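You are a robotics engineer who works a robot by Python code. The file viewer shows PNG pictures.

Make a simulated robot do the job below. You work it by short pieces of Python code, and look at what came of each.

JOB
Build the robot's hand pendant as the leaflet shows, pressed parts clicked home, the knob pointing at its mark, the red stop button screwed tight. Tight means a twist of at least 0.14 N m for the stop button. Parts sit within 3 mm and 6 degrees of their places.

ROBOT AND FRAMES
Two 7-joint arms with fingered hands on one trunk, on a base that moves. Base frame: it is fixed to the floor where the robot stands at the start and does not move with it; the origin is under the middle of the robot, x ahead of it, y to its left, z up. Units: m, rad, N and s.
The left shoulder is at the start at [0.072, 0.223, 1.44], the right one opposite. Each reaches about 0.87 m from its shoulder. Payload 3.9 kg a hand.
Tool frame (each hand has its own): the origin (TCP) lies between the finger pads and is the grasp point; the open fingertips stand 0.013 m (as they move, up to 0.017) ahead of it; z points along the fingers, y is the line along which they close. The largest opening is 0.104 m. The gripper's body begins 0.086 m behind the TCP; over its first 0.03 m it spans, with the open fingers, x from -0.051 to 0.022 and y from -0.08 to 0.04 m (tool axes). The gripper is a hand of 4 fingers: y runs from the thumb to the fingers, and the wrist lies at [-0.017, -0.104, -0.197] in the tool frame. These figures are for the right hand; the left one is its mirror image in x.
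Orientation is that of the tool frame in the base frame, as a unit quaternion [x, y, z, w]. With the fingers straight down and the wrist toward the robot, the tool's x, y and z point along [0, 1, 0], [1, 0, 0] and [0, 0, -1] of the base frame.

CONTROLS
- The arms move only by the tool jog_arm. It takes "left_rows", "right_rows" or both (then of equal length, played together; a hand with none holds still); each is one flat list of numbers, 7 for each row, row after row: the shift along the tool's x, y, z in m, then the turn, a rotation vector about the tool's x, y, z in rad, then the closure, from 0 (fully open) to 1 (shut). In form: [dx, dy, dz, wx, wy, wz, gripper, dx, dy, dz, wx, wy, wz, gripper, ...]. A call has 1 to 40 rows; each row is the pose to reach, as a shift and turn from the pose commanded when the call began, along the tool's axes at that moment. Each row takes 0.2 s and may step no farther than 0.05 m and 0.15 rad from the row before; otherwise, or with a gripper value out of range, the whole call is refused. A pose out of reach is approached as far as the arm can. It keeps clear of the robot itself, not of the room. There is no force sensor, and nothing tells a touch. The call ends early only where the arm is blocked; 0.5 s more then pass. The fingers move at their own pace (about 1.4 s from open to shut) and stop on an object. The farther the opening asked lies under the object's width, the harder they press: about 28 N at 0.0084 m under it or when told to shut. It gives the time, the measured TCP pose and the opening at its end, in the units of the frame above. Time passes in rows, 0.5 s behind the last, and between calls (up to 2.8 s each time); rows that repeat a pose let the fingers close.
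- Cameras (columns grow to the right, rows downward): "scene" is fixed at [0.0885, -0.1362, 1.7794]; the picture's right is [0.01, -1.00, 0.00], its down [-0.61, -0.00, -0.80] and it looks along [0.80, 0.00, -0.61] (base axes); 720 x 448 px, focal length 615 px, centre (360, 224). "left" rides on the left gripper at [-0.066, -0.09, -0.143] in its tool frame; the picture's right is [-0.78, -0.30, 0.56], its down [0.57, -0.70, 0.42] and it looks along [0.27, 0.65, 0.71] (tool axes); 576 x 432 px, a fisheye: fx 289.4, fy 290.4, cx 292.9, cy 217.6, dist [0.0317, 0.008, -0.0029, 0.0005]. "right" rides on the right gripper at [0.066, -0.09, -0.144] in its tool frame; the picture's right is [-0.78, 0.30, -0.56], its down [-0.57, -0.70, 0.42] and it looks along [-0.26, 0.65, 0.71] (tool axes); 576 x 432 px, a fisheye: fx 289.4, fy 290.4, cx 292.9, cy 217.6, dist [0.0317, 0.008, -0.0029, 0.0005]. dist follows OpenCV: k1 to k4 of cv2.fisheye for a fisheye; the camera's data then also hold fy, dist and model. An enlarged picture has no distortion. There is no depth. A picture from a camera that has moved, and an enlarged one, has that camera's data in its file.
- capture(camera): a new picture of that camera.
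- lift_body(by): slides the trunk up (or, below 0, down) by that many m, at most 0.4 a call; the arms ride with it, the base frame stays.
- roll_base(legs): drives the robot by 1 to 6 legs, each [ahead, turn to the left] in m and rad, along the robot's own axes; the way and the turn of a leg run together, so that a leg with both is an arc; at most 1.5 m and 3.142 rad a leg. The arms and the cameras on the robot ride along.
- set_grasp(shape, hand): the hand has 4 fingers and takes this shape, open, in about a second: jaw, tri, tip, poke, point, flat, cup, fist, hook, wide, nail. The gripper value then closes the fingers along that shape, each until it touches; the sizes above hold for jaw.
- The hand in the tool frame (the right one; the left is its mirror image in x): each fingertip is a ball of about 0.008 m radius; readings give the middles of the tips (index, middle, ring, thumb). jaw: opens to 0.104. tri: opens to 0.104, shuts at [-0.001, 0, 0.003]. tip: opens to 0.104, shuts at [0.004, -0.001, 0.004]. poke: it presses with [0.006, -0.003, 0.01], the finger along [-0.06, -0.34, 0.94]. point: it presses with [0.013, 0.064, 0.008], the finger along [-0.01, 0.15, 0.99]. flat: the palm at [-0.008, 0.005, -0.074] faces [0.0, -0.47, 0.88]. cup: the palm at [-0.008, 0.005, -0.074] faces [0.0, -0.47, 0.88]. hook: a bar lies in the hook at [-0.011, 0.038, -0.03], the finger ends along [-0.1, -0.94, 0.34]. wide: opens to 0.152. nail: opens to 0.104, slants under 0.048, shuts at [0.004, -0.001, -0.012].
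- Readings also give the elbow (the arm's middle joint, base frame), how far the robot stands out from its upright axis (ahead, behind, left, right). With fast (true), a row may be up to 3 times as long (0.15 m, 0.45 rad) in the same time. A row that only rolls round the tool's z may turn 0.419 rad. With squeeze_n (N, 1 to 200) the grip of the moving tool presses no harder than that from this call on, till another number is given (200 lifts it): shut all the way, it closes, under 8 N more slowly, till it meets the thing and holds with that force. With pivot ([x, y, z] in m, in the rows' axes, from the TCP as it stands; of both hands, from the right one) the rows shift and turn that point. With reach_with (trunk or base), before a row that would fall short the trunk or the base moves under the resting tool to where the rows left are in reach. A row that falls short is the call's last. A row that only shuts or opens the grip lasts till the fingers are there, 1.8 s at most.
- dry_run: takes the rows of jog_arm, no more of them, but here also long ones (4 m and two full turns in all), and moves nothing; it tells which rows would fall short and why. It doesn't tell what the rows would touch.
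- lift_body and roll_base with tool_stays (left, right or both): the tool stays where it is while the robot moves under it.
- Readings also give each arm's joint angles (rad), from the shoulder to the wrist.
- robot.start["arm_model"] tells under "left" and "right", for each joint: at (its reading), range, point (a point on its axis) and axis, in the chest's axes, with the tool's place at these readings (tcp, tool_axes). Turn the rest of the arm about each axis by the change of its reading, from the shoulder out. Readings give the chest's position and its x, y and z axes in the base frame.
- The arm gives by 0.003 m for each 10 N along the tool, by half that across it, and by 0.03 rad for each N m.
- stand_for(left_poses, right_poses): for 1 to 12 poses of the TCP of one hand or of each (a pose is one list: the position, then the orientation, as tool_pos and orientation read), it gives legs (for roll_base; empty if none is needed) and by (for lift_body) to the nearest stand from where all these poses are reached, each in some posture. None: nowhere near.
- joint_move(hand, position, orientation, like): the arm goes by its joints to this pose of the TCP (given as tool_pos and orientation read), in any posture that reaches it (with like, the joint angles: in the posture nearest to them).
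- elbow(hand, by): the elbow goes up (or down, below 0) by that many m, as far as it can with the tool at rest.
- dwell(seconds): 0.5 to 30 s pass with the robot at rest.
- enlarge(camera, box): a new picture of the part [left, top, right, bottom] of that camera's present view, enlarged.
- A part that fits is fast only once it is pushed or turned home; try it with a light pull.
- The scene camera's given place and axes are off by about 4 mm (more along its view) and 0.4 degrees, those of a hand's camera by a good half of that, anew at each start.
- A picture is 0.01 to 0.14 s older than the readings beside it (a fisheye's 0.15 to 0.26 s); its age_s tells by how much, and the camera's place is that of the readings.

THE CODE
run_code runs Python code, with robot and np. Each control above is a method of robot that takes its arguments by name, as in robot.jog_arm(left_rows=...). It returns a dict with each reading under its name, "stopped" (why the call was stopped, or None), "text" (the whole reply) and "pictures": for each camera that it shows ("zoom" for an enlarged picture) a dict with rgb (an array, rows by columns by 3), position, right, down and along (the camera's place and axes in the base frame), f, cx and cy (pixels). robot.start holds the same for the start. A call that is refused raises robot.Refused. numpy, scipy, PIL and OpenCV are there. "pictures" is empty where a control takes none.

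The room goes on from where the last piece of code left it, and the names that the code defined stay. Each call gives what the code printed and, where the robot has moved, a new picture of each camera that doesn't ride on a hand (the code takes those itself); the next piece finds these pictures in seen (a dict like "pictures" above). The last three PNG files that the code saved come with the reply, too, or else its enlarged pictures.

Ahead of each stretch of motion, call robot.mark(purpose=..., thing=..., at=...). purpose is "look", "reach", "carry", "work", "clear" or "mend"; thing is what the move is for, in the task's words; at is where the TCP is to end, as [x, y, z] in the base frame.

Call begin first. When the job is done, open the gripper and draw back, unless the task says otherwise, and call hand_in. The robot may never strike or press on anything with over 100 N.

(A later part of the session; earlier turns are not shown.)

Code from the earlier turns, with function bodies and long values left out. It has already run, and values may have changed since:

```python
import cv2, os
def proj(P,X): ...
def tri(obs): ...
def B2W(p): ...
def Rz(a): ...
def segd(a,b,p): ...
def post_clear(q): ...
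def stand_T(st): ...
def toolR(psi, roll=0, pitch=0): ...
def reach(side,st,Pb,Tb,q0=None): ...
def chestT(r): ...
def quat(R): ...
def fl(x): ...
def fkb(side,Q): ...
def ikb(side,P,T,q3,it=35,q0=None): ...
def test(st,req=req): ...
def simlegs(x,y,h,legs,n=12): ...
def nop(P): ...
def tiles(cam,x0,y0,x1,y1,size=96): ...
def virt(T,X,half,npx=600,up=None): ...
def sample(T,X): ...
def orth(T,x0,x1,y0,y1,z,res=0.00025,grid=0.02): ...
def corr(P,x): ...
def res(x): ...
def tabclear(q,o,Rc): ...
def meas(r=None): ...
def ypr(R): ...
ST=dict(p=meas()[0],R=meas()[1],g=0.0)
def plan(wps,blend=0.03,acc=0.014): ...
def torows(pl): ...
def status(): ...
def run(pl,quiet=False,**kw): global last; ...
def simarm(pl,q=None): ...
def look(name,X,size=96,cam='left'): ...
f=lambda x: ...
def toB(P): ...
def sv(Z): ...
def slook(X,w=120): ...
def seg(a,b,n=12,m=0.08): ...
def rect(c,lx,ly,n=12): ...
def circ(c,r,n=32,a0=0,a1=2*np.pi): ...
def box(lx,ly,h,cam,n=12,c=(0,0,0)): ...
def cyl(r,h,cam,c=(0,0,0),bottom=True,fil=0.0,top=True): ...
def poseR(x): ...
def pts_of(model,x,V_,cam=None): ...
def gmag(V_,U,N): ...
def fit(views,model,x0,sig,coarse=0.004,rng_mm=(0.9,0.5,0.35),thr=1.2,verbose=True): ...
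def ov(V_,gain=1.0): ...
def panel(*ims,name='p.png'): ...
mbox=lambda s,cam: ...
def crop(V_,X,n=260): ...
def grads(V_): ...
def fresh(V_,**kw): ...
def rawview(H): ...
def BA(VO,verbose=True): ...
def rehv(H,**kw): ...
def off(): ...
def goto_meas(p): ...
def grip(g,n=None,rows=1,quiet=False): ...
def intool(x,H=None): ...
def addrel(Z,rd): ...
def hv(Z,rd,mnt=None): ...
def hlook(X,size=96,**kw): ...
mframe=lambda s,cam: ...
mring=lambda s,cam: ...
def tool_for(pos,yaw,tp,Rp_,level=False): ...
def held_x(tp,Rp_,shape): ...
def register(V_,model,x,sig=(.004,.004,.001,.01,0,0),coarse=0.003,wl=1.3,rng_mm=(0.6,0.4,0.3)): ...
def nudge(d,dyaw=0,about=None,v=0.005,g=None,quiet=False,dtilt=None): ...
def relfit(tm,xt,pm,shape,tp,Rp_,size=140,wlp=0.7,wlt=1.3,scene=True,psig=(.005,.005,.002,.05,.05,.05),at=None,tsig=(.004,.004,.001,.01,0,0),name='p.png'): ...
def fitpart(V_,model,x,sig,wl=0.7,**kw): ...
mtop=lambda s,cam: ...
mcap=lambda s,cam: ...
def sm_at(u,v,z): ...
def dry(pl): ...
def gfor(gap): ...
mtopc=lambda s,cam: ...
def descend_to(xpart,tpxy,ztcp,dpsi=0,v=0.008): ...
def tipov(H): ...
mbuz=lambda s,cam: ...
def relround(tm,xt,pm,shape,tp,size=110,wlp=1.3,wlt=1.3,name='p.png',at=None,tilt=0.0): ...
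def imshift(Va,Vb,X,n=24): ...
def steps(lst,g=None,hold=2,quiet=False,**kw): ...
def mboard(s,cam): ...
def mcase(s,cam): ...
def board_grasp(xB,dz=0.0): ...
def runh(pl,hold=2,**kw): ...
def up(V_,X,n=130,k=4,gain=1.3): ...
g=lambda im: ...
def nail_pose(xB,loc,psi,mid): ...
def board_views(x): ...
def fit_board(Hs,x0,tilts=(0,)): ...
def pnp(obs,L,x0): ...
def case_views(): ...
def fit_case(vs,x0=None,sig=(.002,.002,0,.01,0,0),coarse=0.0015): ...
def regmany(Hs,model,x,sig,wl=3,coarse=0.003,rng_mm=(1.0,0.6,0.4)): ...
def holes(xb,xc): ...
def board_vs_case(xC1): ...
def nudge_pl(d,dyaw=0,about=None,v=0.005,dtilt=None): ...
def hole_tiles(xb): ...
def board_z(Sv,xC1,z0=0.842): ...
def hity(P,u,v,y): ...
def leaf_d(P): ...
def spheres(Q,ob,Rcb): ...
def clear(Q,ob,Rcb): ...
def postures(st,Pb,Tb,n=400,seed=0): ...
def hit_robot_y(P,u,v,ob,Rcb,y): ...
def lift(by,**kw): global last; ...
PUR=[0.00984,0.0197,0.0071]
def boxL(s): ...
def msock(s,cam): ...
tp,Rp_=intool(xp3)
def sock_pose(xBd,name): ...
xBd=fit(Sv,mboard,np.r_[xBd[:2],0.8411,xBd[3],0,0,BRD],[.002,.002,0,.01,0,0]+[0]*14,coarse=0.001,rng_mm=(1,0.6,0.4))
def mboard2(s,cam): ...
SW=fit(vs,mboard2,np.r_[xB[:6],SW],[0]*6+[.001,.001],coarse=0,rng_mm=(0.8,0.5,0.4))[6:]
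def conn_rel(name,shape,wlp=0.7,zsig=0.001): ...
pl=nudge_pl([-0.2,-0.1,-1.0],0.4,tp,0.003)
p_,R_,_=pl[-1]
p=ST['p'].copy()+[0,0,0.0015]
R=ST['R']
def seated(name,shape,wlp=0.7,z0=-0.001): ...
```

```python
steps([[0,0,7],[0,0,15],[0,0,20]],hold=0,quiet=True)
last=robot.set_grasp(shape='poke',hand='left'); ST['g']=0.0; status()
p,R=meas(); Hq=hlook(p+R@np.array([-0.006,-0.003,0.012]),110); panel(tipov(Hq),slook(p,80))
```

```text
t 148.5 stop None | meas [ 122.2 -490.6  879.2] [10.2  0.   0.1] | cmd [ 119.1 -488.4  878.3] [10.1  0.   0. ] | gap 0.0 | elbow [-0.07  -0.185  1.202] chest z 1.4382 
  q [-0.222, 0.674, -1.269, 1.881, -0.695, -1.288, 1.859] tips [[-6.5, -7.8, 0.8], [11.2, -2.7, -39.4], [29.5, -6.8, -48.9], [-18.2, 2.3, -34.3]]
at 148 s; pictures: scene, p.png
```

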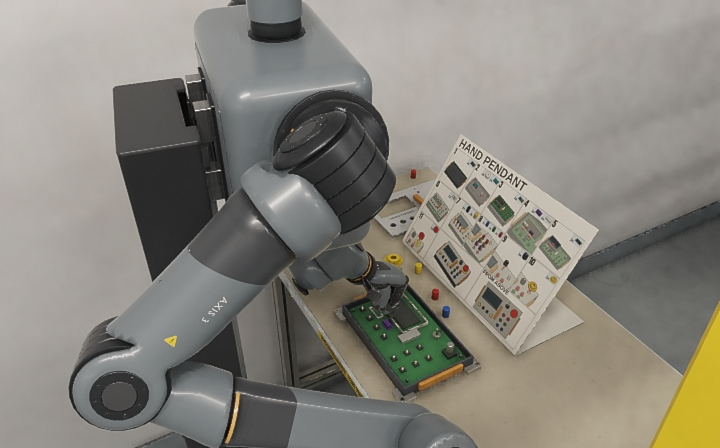

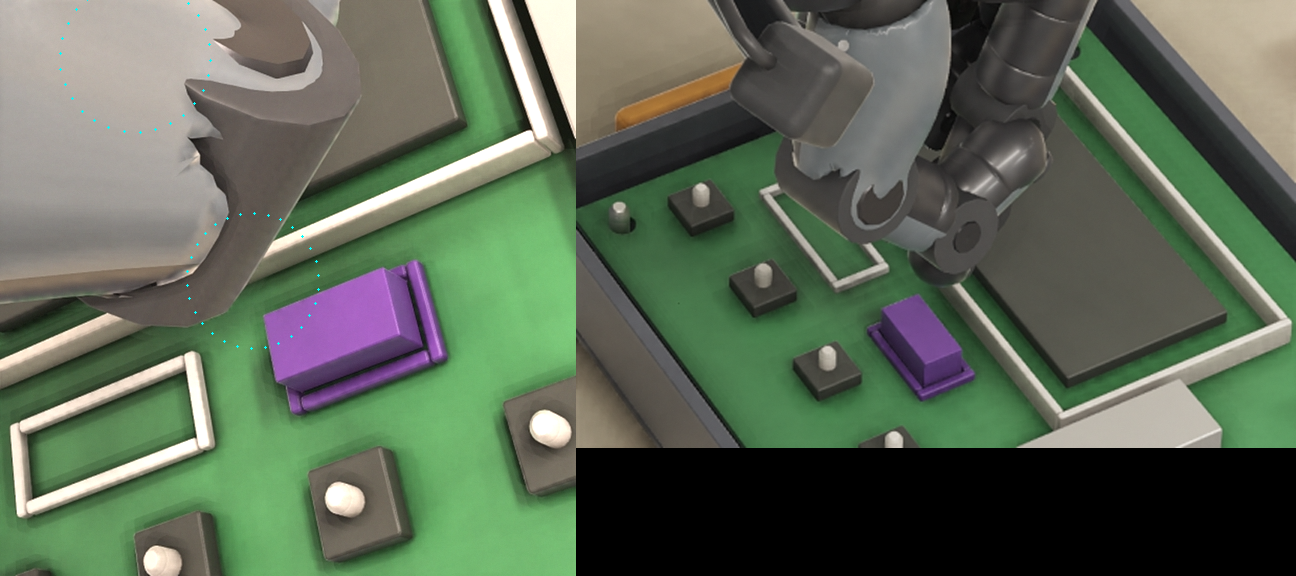

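```python
POKE=np.array([-0.0062,-0.0045,0.010])
def above(X,pt_tool,dz):
    pm,Rm=meas(); return ST['p']+(np.array(X)+[0,0,dz]-Rm@pt_tool-pm)
Xc=np.array([0.1187,-0.4924,0.8487])
t=above(Xc,POKE,0.004)
runh(plan([(t,ST['R'],0.0,0.008)]))
p,R=meas(); Hq=hlook(Xc+[0,0,0.003],90); S=slook(Xc,60); panel(tipov(Hq),g(S['rgb']))
```

```text
t 150.0 stop None | meas [ 122.2 -484.9  861.5] [10.2  0.   0.1] | cmd [ 118.9 -483.3  861.8] [10.1  0.   0. ] | gap 0.0 | elbow [-0.068 -0.185  1.197] chest z 1.4382 
  q [-0.22, 0.67, -1.265, 1.824, -0.702, -1.244, 1.892] tips [[-4.1, -15.8, -4.8], [10.8, -2.7, -46.7], [30.1, -6.9, -53.8], [-18.8, -0.8, -33.7]]
at 150 s; pictures: scene, p.png
```

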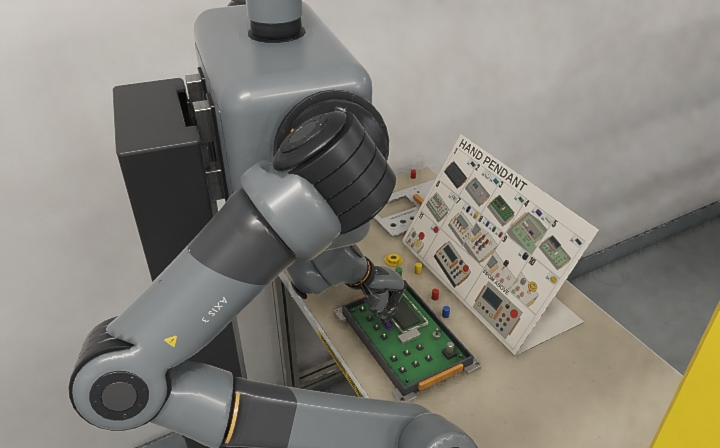

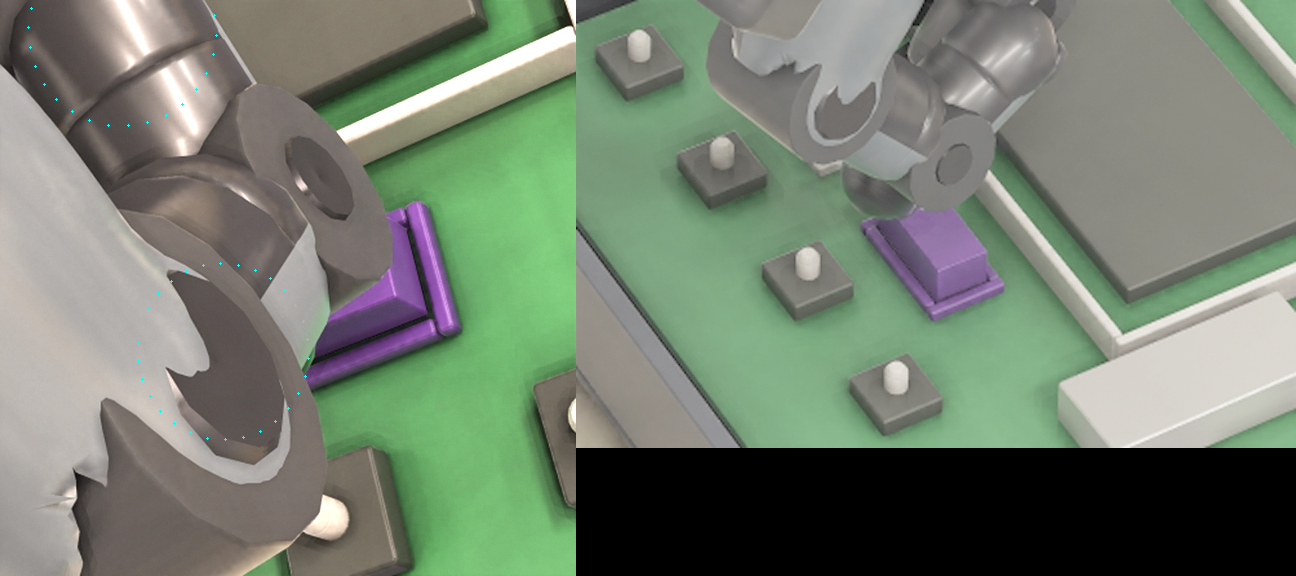

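```python
r=run([(ST['p']+[0,0,0.004],ST['R'],0.0)]*3,squeeze_n=200); print(r['text'][:300])
panel(g(slook(Xc+[0,0,0.02],60)['rgb']))
```

```text
t 151.1 stop None | meas [ 120.9 -484.7  866.6] [10.2  0.   0.1] | cmd [ 118.9 -483.3  865.8] [10.1  0.   0. ] | gap 0.0 | elbow [-0.072 -0.179  1.199] chest z 1.4382 
  q [-0.223, 0.674, -1.264, 1.84, -0.702, -1.253, 1.883] tips [[-4.1, -15.8, -4.8], [10.8, -2.7, -46.7], [30.1, -6.9, -53.8], [-18.8, -0.8, -33.7]]
time_s: 151.1
left_tool_pos: [0.9845, -0.1854, 0.8666]
left_orientation: [0.942, 0.335, 0.0, -0.001]
left_finger_gap: 0.0
left_shape: poke
left_fingertips: [[-0.0041, -0.0158, -0.0048], [0.0108, -0.0027, -0.0467], [0.0301, -0.0069, -0.0538], [-0.0188, -0.0008, -0.0337]]
left_joint angles: [-0.223, 0
at 151 s; pictures: scene, p.png
```

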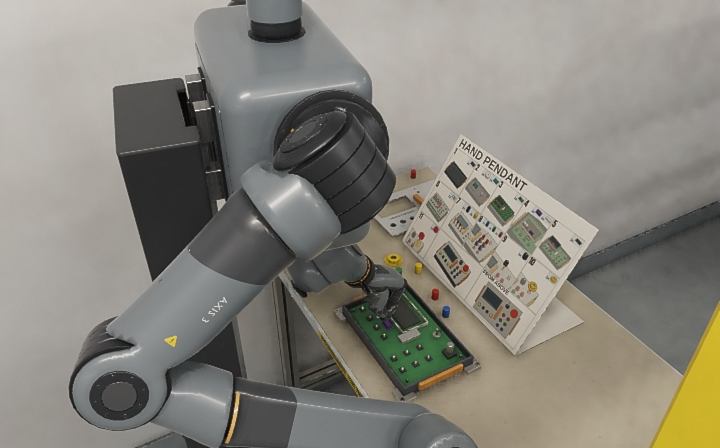

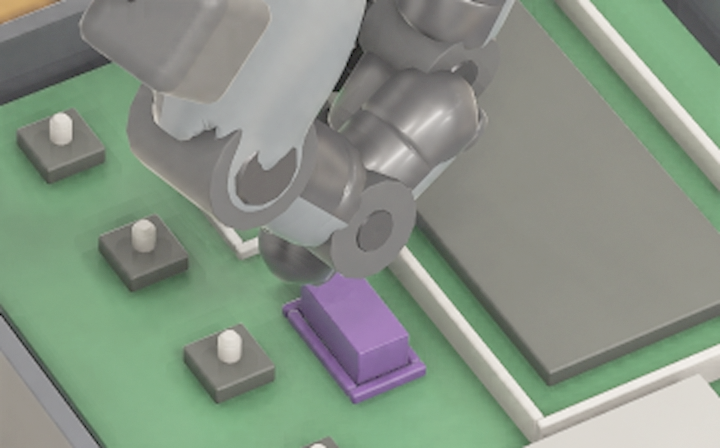

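```python
POINT=np.array([-0.013,0.064,0.008])
Rt=toolR(-15); pm,Rm=meas(); offm=pm-ST['p']
t=Xc+[0,0,0.026]-Rt@POINT-offm
pl=plan([(ST['p']+[0,0,0.012],ST['R'],0,0.02),(t,Rt,0.0,0.03)]); d=dry(pl+plan([(t-[0,0,0.035],Rt,0,0.03)])[-1:]); print(d)
assert d.startswith('every'); run(pl,quiet=True)
last=robot.set_grasp(shape='point',hand='left'); ST['g']=0.0
runh(plan([(t-[0,0,0.016],Rt,0.0,0.005)]))
p,R=meas(); Hq=hlook(Xc+[0,0,0.005],80); S=slook(Xc,60); panel(tipov(Hq),g(S['rgb']))
```

```text
every row is in reach
t 155.9 stop None | meas [  60.3 -464.2  866.6] [-14.9   0.2  -0.1] | cmd [  58.3 -461.8  865.9] [-15.   0.   0.] | gap 0.0961 | elbow [-0.06  -0.133  1.246] chest z 1.438 
  q [-0.23, 0.916, -1.4, 1.902, -0.888, -0.984, 1.824] tips [[-12.6, 62.7, -0.4], [11.5, -7.4, -55.4], [29.0, -10.8, -60.6], [-18.8, 30.0, -26.4]]
at 156 s; pictures: scene, p.png
```

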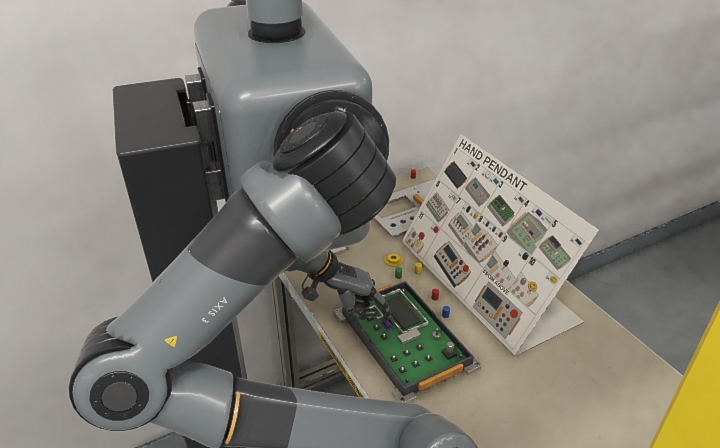

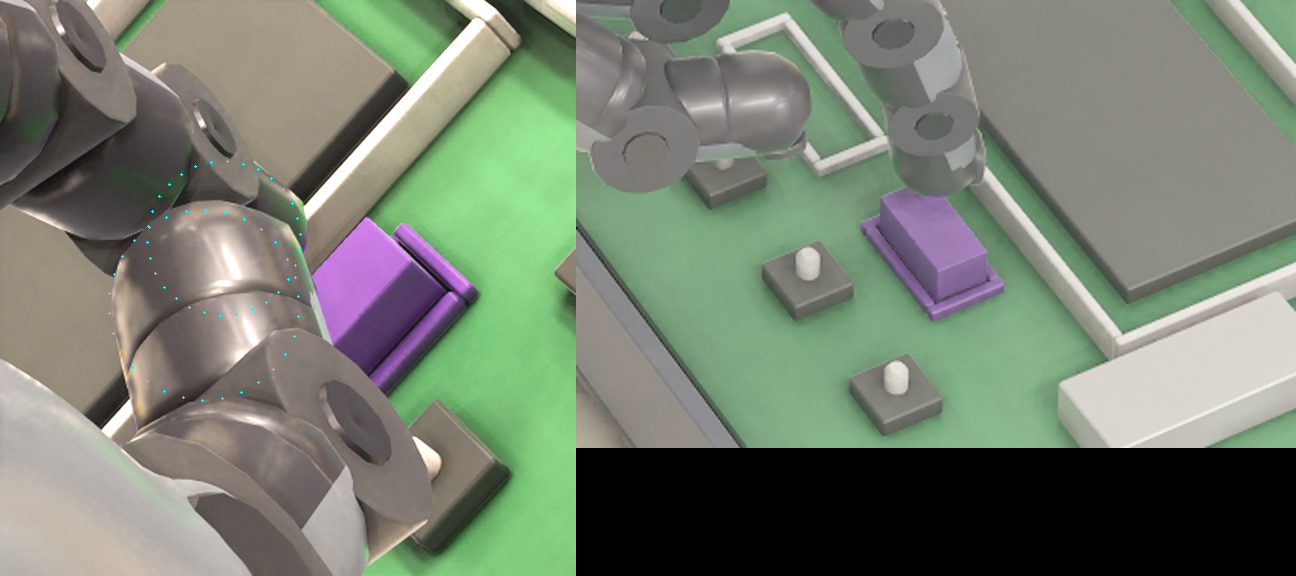

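```python
p=ST['p'].copy()+[0.0005,0,0]; R=ST['R']
Sx0=slook(Xc,60)
runh([(np.r_[p[:2],z],R,0.0) for z in (0.861,0.857,0.855,0.853)],hold=1)
Sx1=slook(Xc,60)
runh([(np.r_[p[:2],z],R,0.0) for z in (0.851,0.849,0.848)],hold=1)
Sx2=slook(Xc,60)
panel(*[g(s['rgb'][130:360,230:480].repeat(2,0).repeat(2,1)) for s in (Sx0,Sx1,Sx2)])
```

```text
t 157.0 stop None | meas [  61.1 -463.6  856. ] [-14.9   0.1  -0.2] | cmd [  58.8 -461.8  853. ] [-15.   0.   0.] | gap 0.0961 | elbow [-0.054 -0.135  1.239] chest z 1.4386 
  q [-0.209, 0.897, -1.415, 1.854, -0.899, -0.972, 1.859] tips [[-12.6, 62.7, -0.4], [11.5, -7.4, -55.4], [29.0, -10.8, -60.6], [-18.8, 30.0, -26.4]]
t 158.3 stop None | meas [  61.8 -464.9  851.7] [-14.9  -0.3  -1.5] | cmd [  58.8 -461.8  848. ] [-15.   0.   0.] | gap 0.0 | elbow [-0.058 -0.135  1.241] chest z 1.4386 
  q [-0.215, 0.888, -1.414, 1.831, -0.937, -0.965, 1.89] tips [[-13.0, 63.5, 0.3], [11.5, -7.4, -55.4], [29.0, -10.8, -60.6], [-18.8, 30.0, -26.4]]
at 158 s; pictures: scene, p.png
```

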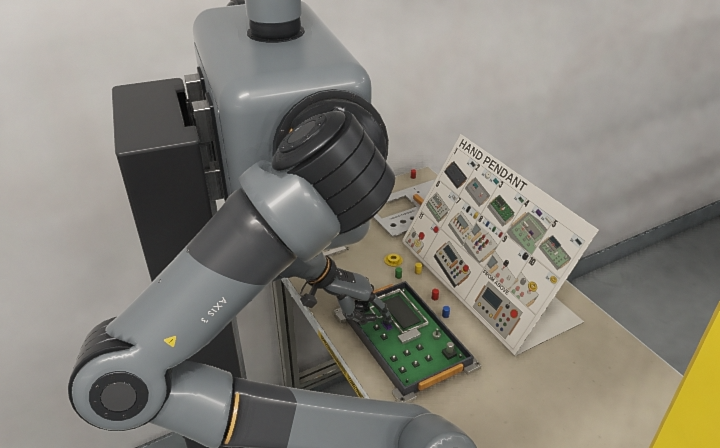

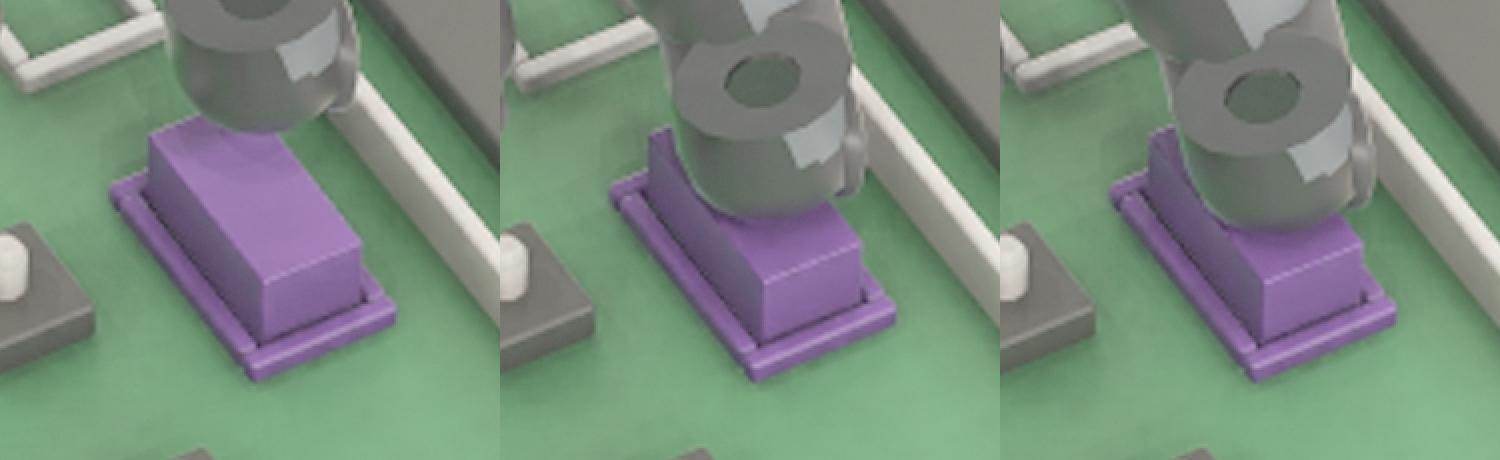

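```python
xt=sock_pose(xBd,'purple'); xb_=np.r_[xBd[:6],SW]
Hn=[hlook(xt[:3]+[0.002,-0.008,0.003],60),hlook(xt[:3]+[-0.0,-0.04,0],100)]
Hr,T=regmany(Hn,mboard2,xb_,(.003,.003,.001,.004,.003,.003),wl=1.3,coarse=0.004,rng_mm=(1.0,0.6,0.4,0.3))
Sr=regmany([slook(xt[:3])],mboard2,xb_,(.001,.001,0,.002,0,0),wl=1.3,coarse=0.001)[0][0]
S60=fresh(Sx2); 
for k_ in('position','right','down','along'): S60[k_]=Sr[k_]
c=crop(S60,xt[:3]+[0,0,0.003],200); c['rgb']=cv2.resize(c['rgb'],None,fx=3,fy=3,interpolation=cv2.INTER_CUBIC); c['f']*=3; c['cx']=(c['cx']+.5)*3-.5; c['cy']=(c['cy']+.5)*3-.5
SC=c
panel(g(Hr[0]['rgb']),g(c['rgb']))
```

```text
fit [ 141.16 -529.14  839.41] deg [-0.1  -0.4   0.11] shape [12.16  3.83] ['70/664 0.10mm', '121/664 0.09mm']
fit [ 138.99 -527.14  841.1 ] deg [0.02 0.   0.  ] shape [12.16  3.83] ['421/664 0.18mm']
at 158 s; pictures: p.png
```

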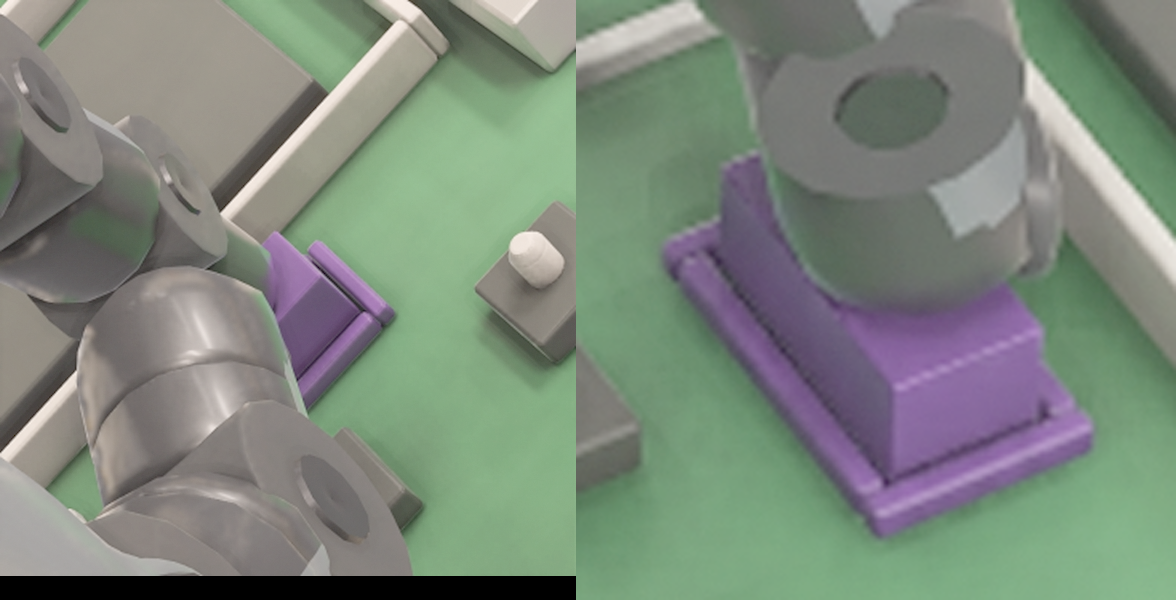

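```python
def rel_(X): return (poseR(xt).T@(X-xt[:3])*1000).round(2)
for n,(a_,b_) in dict(cNRt=((317,283),(316,388)),cFRt=((276,232),(466,329)),cNRb=((357,311),(316,476)),fNR=((394,312),(302,515)),fFR=((319,241),(514,420))).items():
    X,e=tri([(Hr[0],*a_),(SC,*b_)]); print(n,rel_(X),e)
Hs_=fresh(Hr[0]); Ss_=fresh(SC,wl=2.0)
def mconn(s,cam):
    lx,ly,h=s
    return [seg([lx/2,-ly/2,h],[-lx/2,-ly/2,h],14),seg([-lx/2,-ly/2,h],[-lx/2,-ly/2+0.005,h],6),seg([lx/2,-ly/2,h],[lx/2,-ly/2+0.003,h],5),seg([-lx/2,-ly/2,0.001],[-lx/2,-ly/2,h],8),seg([lx/2,-ly/2,0.003],[lx/2,-ly/2,h],5),seg([-lx/2,ly/2,0.001],[-lx/2,ly/2,h],8),seg([-lx/2,ly/2,h],[-lx/2+0.003,ly/2,h],5)]
xx=fit([Hs_,Ss_],mconn,np.r_[xt[:2],xt[2]+0.0002,xt[3],0,0,PUR],[.002,.002,.002,.03,.02,.02,0,0,0],coarse=0,rng_mm=(0.9,0.5,0.3)); print(rel_(xx[:3]))
panel(ov(Hs_,1.5),ov(Ss_,1.5))
```

```text
cNRt [-4.51 -8.84  6.41] [array([0.3, 0.1]), array([-0.8, -0.8])]
cFRt [ 4.91 -9.63  7.01] [array([-0.8, -0.2]), array([-1.3,  1.1])]
cNRb [-4.66 -9.43 -0.12] [array([0.6, 0.2]), array([-0.6, -1.4])]
fNR [ -7.13 -11.64  -0.87] [array([-5.5, -1.7]), array([-4.4,  9.4])]
fFR [  6.96 -11.81   0.29] [array([-2.5, -0.7]), array([-2.3,  4.3])]
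fit [ 116.35 -492.57  843.73] deg [-0.21  0.96 -0.09] shape [ 9.84 19.7   7.1 ] ['40/51 0.06mm', '49/51 0.06mm']
[0.14 0.12 0.13]
at 158 s; pictures: p.png
```

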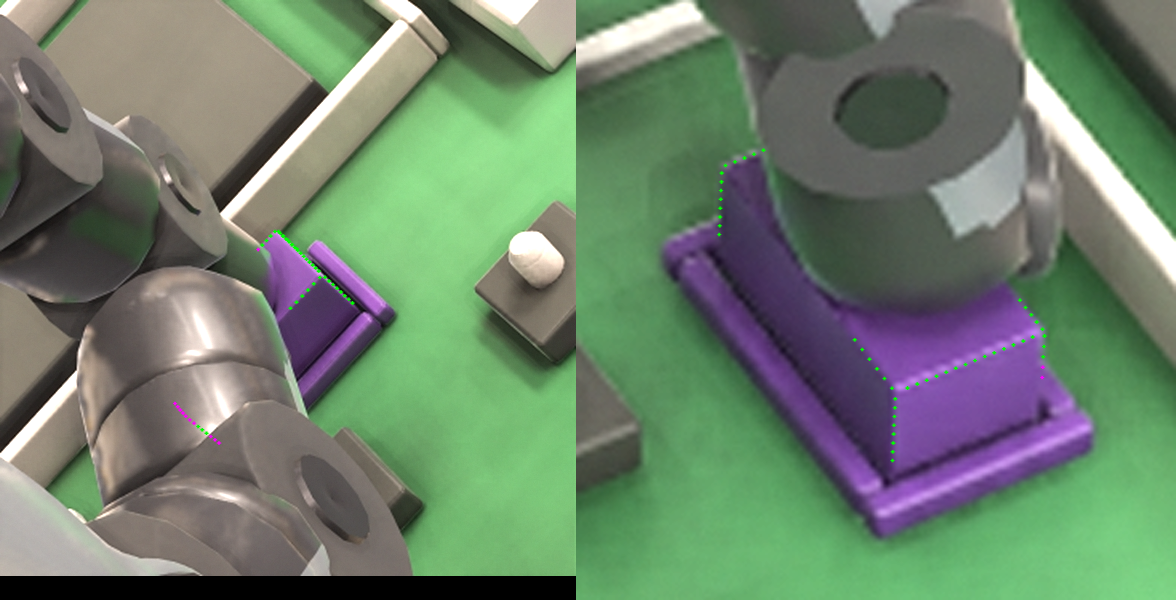

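```python
def conn_top():
    S=slook(Xc,60); return S
runh([(np.r_[p[:2],z],R,0.0) for z in (0.846,0.8445,0.843)],hold=1); Sx3=conn_top()
sh=imshift(Sx2,Sx3,xt[:3]+[-0.002,-0.0098,0.006],12); print(sh)
ims=[Sx2,Sx3]
if not abs(sh[0][1])>3:
    runh([(np.r_[p[:2],z],R,0.0) for z in (0.841,0.8395,0.838)],hold=1); Sx4=conn_top(); ims.append(Sx4)
panel(*[g(s['rgb'][130:360,230:480].repeat(2,0).repeat(2,1)) for s in ims])
```

```text
t 159.6 stop None | meas [  61.  -465.7  850.8] [-15.   -0.5  -2.2] | cmd [  58.8 -461.8  843. ] [-15.   0.   0.] | gap 0.0 | elbow [-0.06  -0.136  1.234] chest z 1.4383 
  q [-0.215, 0.883, -1.412, 1.813, -0.96, -0.958, 1.913] tips [[-13.0, 63.6, -0.9], [11.5, -7.4, -55.4], [29.0, -10.8, -60.6], [-18.8, 30.0, -26.4]]
(array([4.3003, 2.1449]), np.float32(0.94958687))
t 160.7 stop None | meas [  62.7 -467.   849.6] [-14.6  -0.8  -3.4] | cmd [  58.8 -461.8  838. ] [-15.   0.   0.] | gap 0.0 | elbow [-0.06  -0.136  1.237] chest z 1.4394 
  q [-0.216, 0.876, -1.41, 1.794, -0.99, -0.956, 1.939] tips [[-13.0, 63.6, -0.9], [11.5, -7.4, -55.4], [29.0, -10.8, -60.6], [-18.8, 30.0, -26.4]]
at 161 s; pictures: scene, p.png
```

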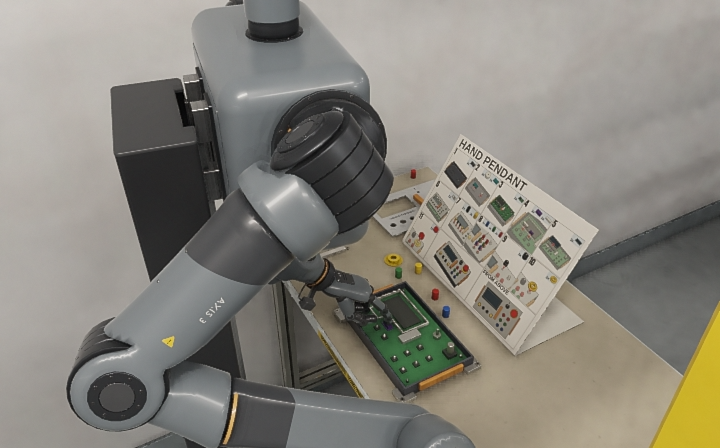

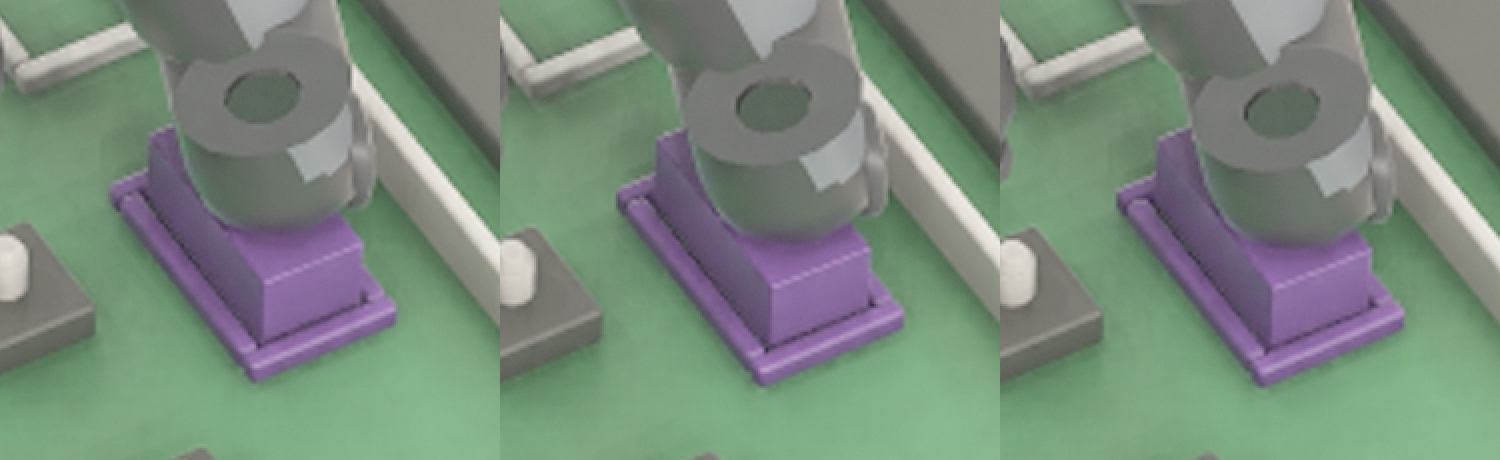

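```python
robot.mark(purpose='look',thing='purple connector in its socket, from above',at=fl(B2W([0.195,-0.45,0.875])))
def cam_above(X,psi,z):
    Rt=toolR(psi); t=np.array(X)-Rt@np.array([-0.068,-0.089,0]); t[2]=z; return t,Rt
t,Rt=cam_above(Xc,-15,0.878)
pl=plan([(np.r_[p[:2],0.858],R,0,0.008),(np.r_[p[:2]+[0.01,0],0.885],R,0,0.02),(t+[0,0,0.008],Rt,0,0.035)]); print(dry(pl)); runh(pl)
Hn=[hlook(Xc,48),hlook(xt[:3]+[-0.0,-0.04,0],110),hlook(xt[:3]+[0.01,0.04,0],110)]
Hr,T=regmany(Hn,mboard2,xb_,(.003,.003,.001,.004,.003,.003),wl=1.3,coarse=0.004,rng_mm=(1.0,0.6,0.4,0.3))
print(Hr[0]['position']-xt[:3])
panel(g(Hr[0]['rgb']),g(slook(Xc,60)['rgb'][130:360,230:480].repeat(2,0).repeat(2,1)))
```

```text
every row is in reach
t 163.2 stop None | meas [ 226.5 -450.2  886.9] [-15.1   0.1  -0.1] | cmd [ 222.3 -449.8  886. ] [-15.   0.   0.] | gap 0.0 | elbow [ 0.021 -0.128  1.257] chest z 1.4392 
  q [0.052, 0.981, -1.267, 1.911, -0.443, -0.852, 1.621] tips [[-13.1, 63.3, -0.5], [11.5, -7.4, -55.4], [29.0, -10.8, -60.6], [-18.8, 30.0, -26.4]]
fit [ 140.1  -527.15  839.92] deg [ 0.05 -0.18 -0.42] shape [12.16  3.83] ['85/664 0.10mm', '189/664 0.15mm', '179/664 0.12mm']
[ 0.0058 -0.0008  0.187 ]
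at 163 s; pictures: scene, p.png
```

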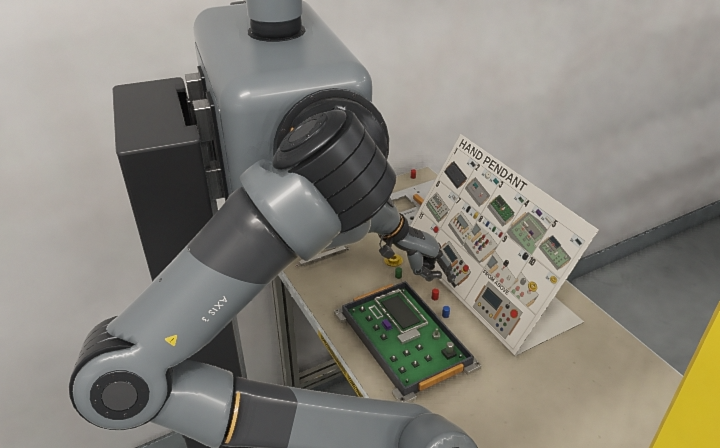

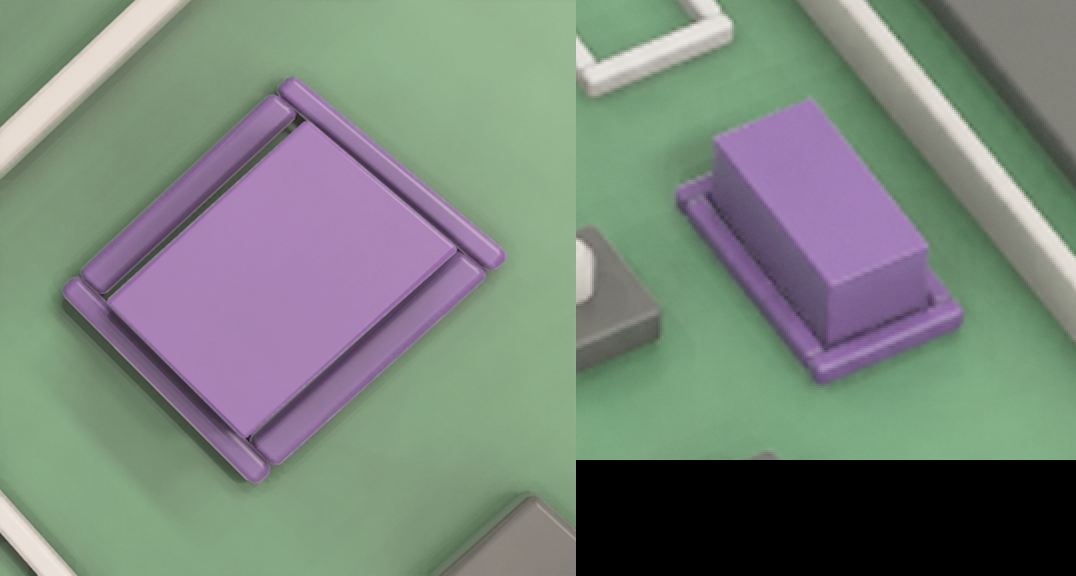

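```python
def orthoB(V_,c,half,z,res=0.00005):
    xs=np.arange(half[0],-half[0],-res); ys=np.arange(half[1],-half[1],-res)
    X=np.array([c[0],c[1],z])+xs[:,None,None]*np.array([1,0,0])+ys[None,:,None]*np.array([0,1,0])
    uv=proj(V_,X).astype(np.float32); return cv2.remap(V_['rgb'],uv[...,0],uv[...,1],cv2.INTER_CUBIC)
Sq=slook(Xc,60)
im=g(orthoB(Hr[0],xt[:2],(0.010,0.015),xt[2],0.00003))
panel(im)
Sr=regmany([slook(xt[:3])],mboard2,xb_,(.001,.001,0,.002,0,0),wl=1.3,coarse=0.001)[0][0]
a=fit([fresh(Hr[0]),fresh(Sr)],mtop,np.r_[xt[:3],xt[3],0,0,PUR],[.002,.002,.002,.03,.02,.02,.0003,.0003,0],coarse=0,rng_mm=(0.6,0.4,0.3)); print(rel_(a[:3]),'top over board',(a[2]+PUR[2]-xBd[2])*1000)
```

```text
fit [ 138.18 -526.9   841.1 ] deg [0.18 0.   0.  ] shape [12.16  3.83] ['499/664 0.17mm']
fit [ 116.3  -492.65  843.77] deg [-0.2   0.11  0.02] shape [ 9.95 19.94  7.1 ] ['48/48 0.01mm', '48/48 0.10mm']
[0.09 0.04 0.17] top over board 9.770777847004751
at 163 s; pictures: p.png
```

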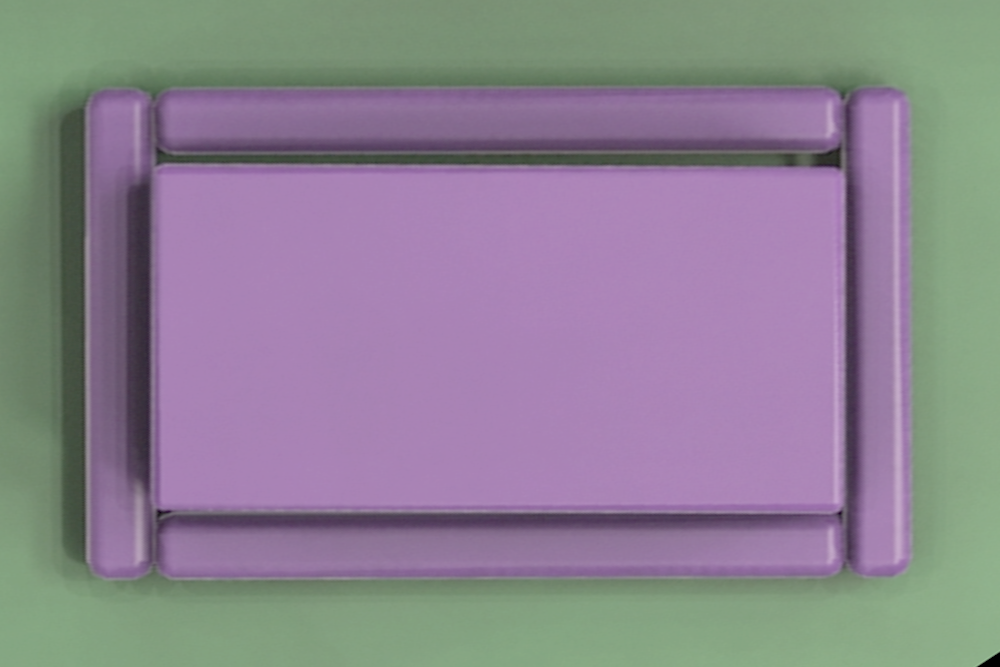

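View leaf.png

```text
The path leaf.png is not an absolute path, it should start with `/`. Maybe you meant /leaf.png?
```

```python
import inspect, os
print(os.getcwd()); print([f for f in os.listdir('.') if f.endswith('png')])
from PIL import Image
Sx=robot.capture(camera='scene')['pictures']['scene']
Image.fromarray(Sx['rgb']).resize((1440,896),Image.BICUBIC).save('s.png')
Lx=robot.capture(camera='left')['pictures']['left']
Image.fromarray(Lx['rgb']).resize((1152,864),Image.BICUBIC).save('l.png')
import shutil
im=Image.open('leaf.png'); im.save('leaf_again.png'); print(im.size)
status()
```

```text
/workdir/runs/start0
['p1.png', 'p3.png', 'mos.png', 'r.png', 'Lc.png', 'leaf.png', 'Lp.png', 'a.png', 'p2.png', 'p.png', 'w.png', 'lr.png', 'z1.png', 'l.png', 'z.png', 'Rc.png', 'Sp.png', 'Rp.png', 'Sc.png', 'f1.png', 'z2.png', 'o.png', 'b.png']
(1800, 1300)
t 163.2 stop None | meas [ 226.5 -450.2  886.9] [-15.1   0.1  -0.1] | cmd [ 222.3 -449.8  886. ] [-15.   0.   0.] | gap 0.0 | elbow [ 0.021 -0.128  1.257] chest z 1.4392 
  q [0.052, 0.981, -1.267, 1.911, -0.443, -0.852, 1.621] tips [[-13.1, 63.3, -0.5], [11.5, -7.4, -55.4], [29.0, -10.8, -60.6], [-18.8, 30.0, -26.4]]
at 163 s; pictures: s.png, l.png, leaf_again.png
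```

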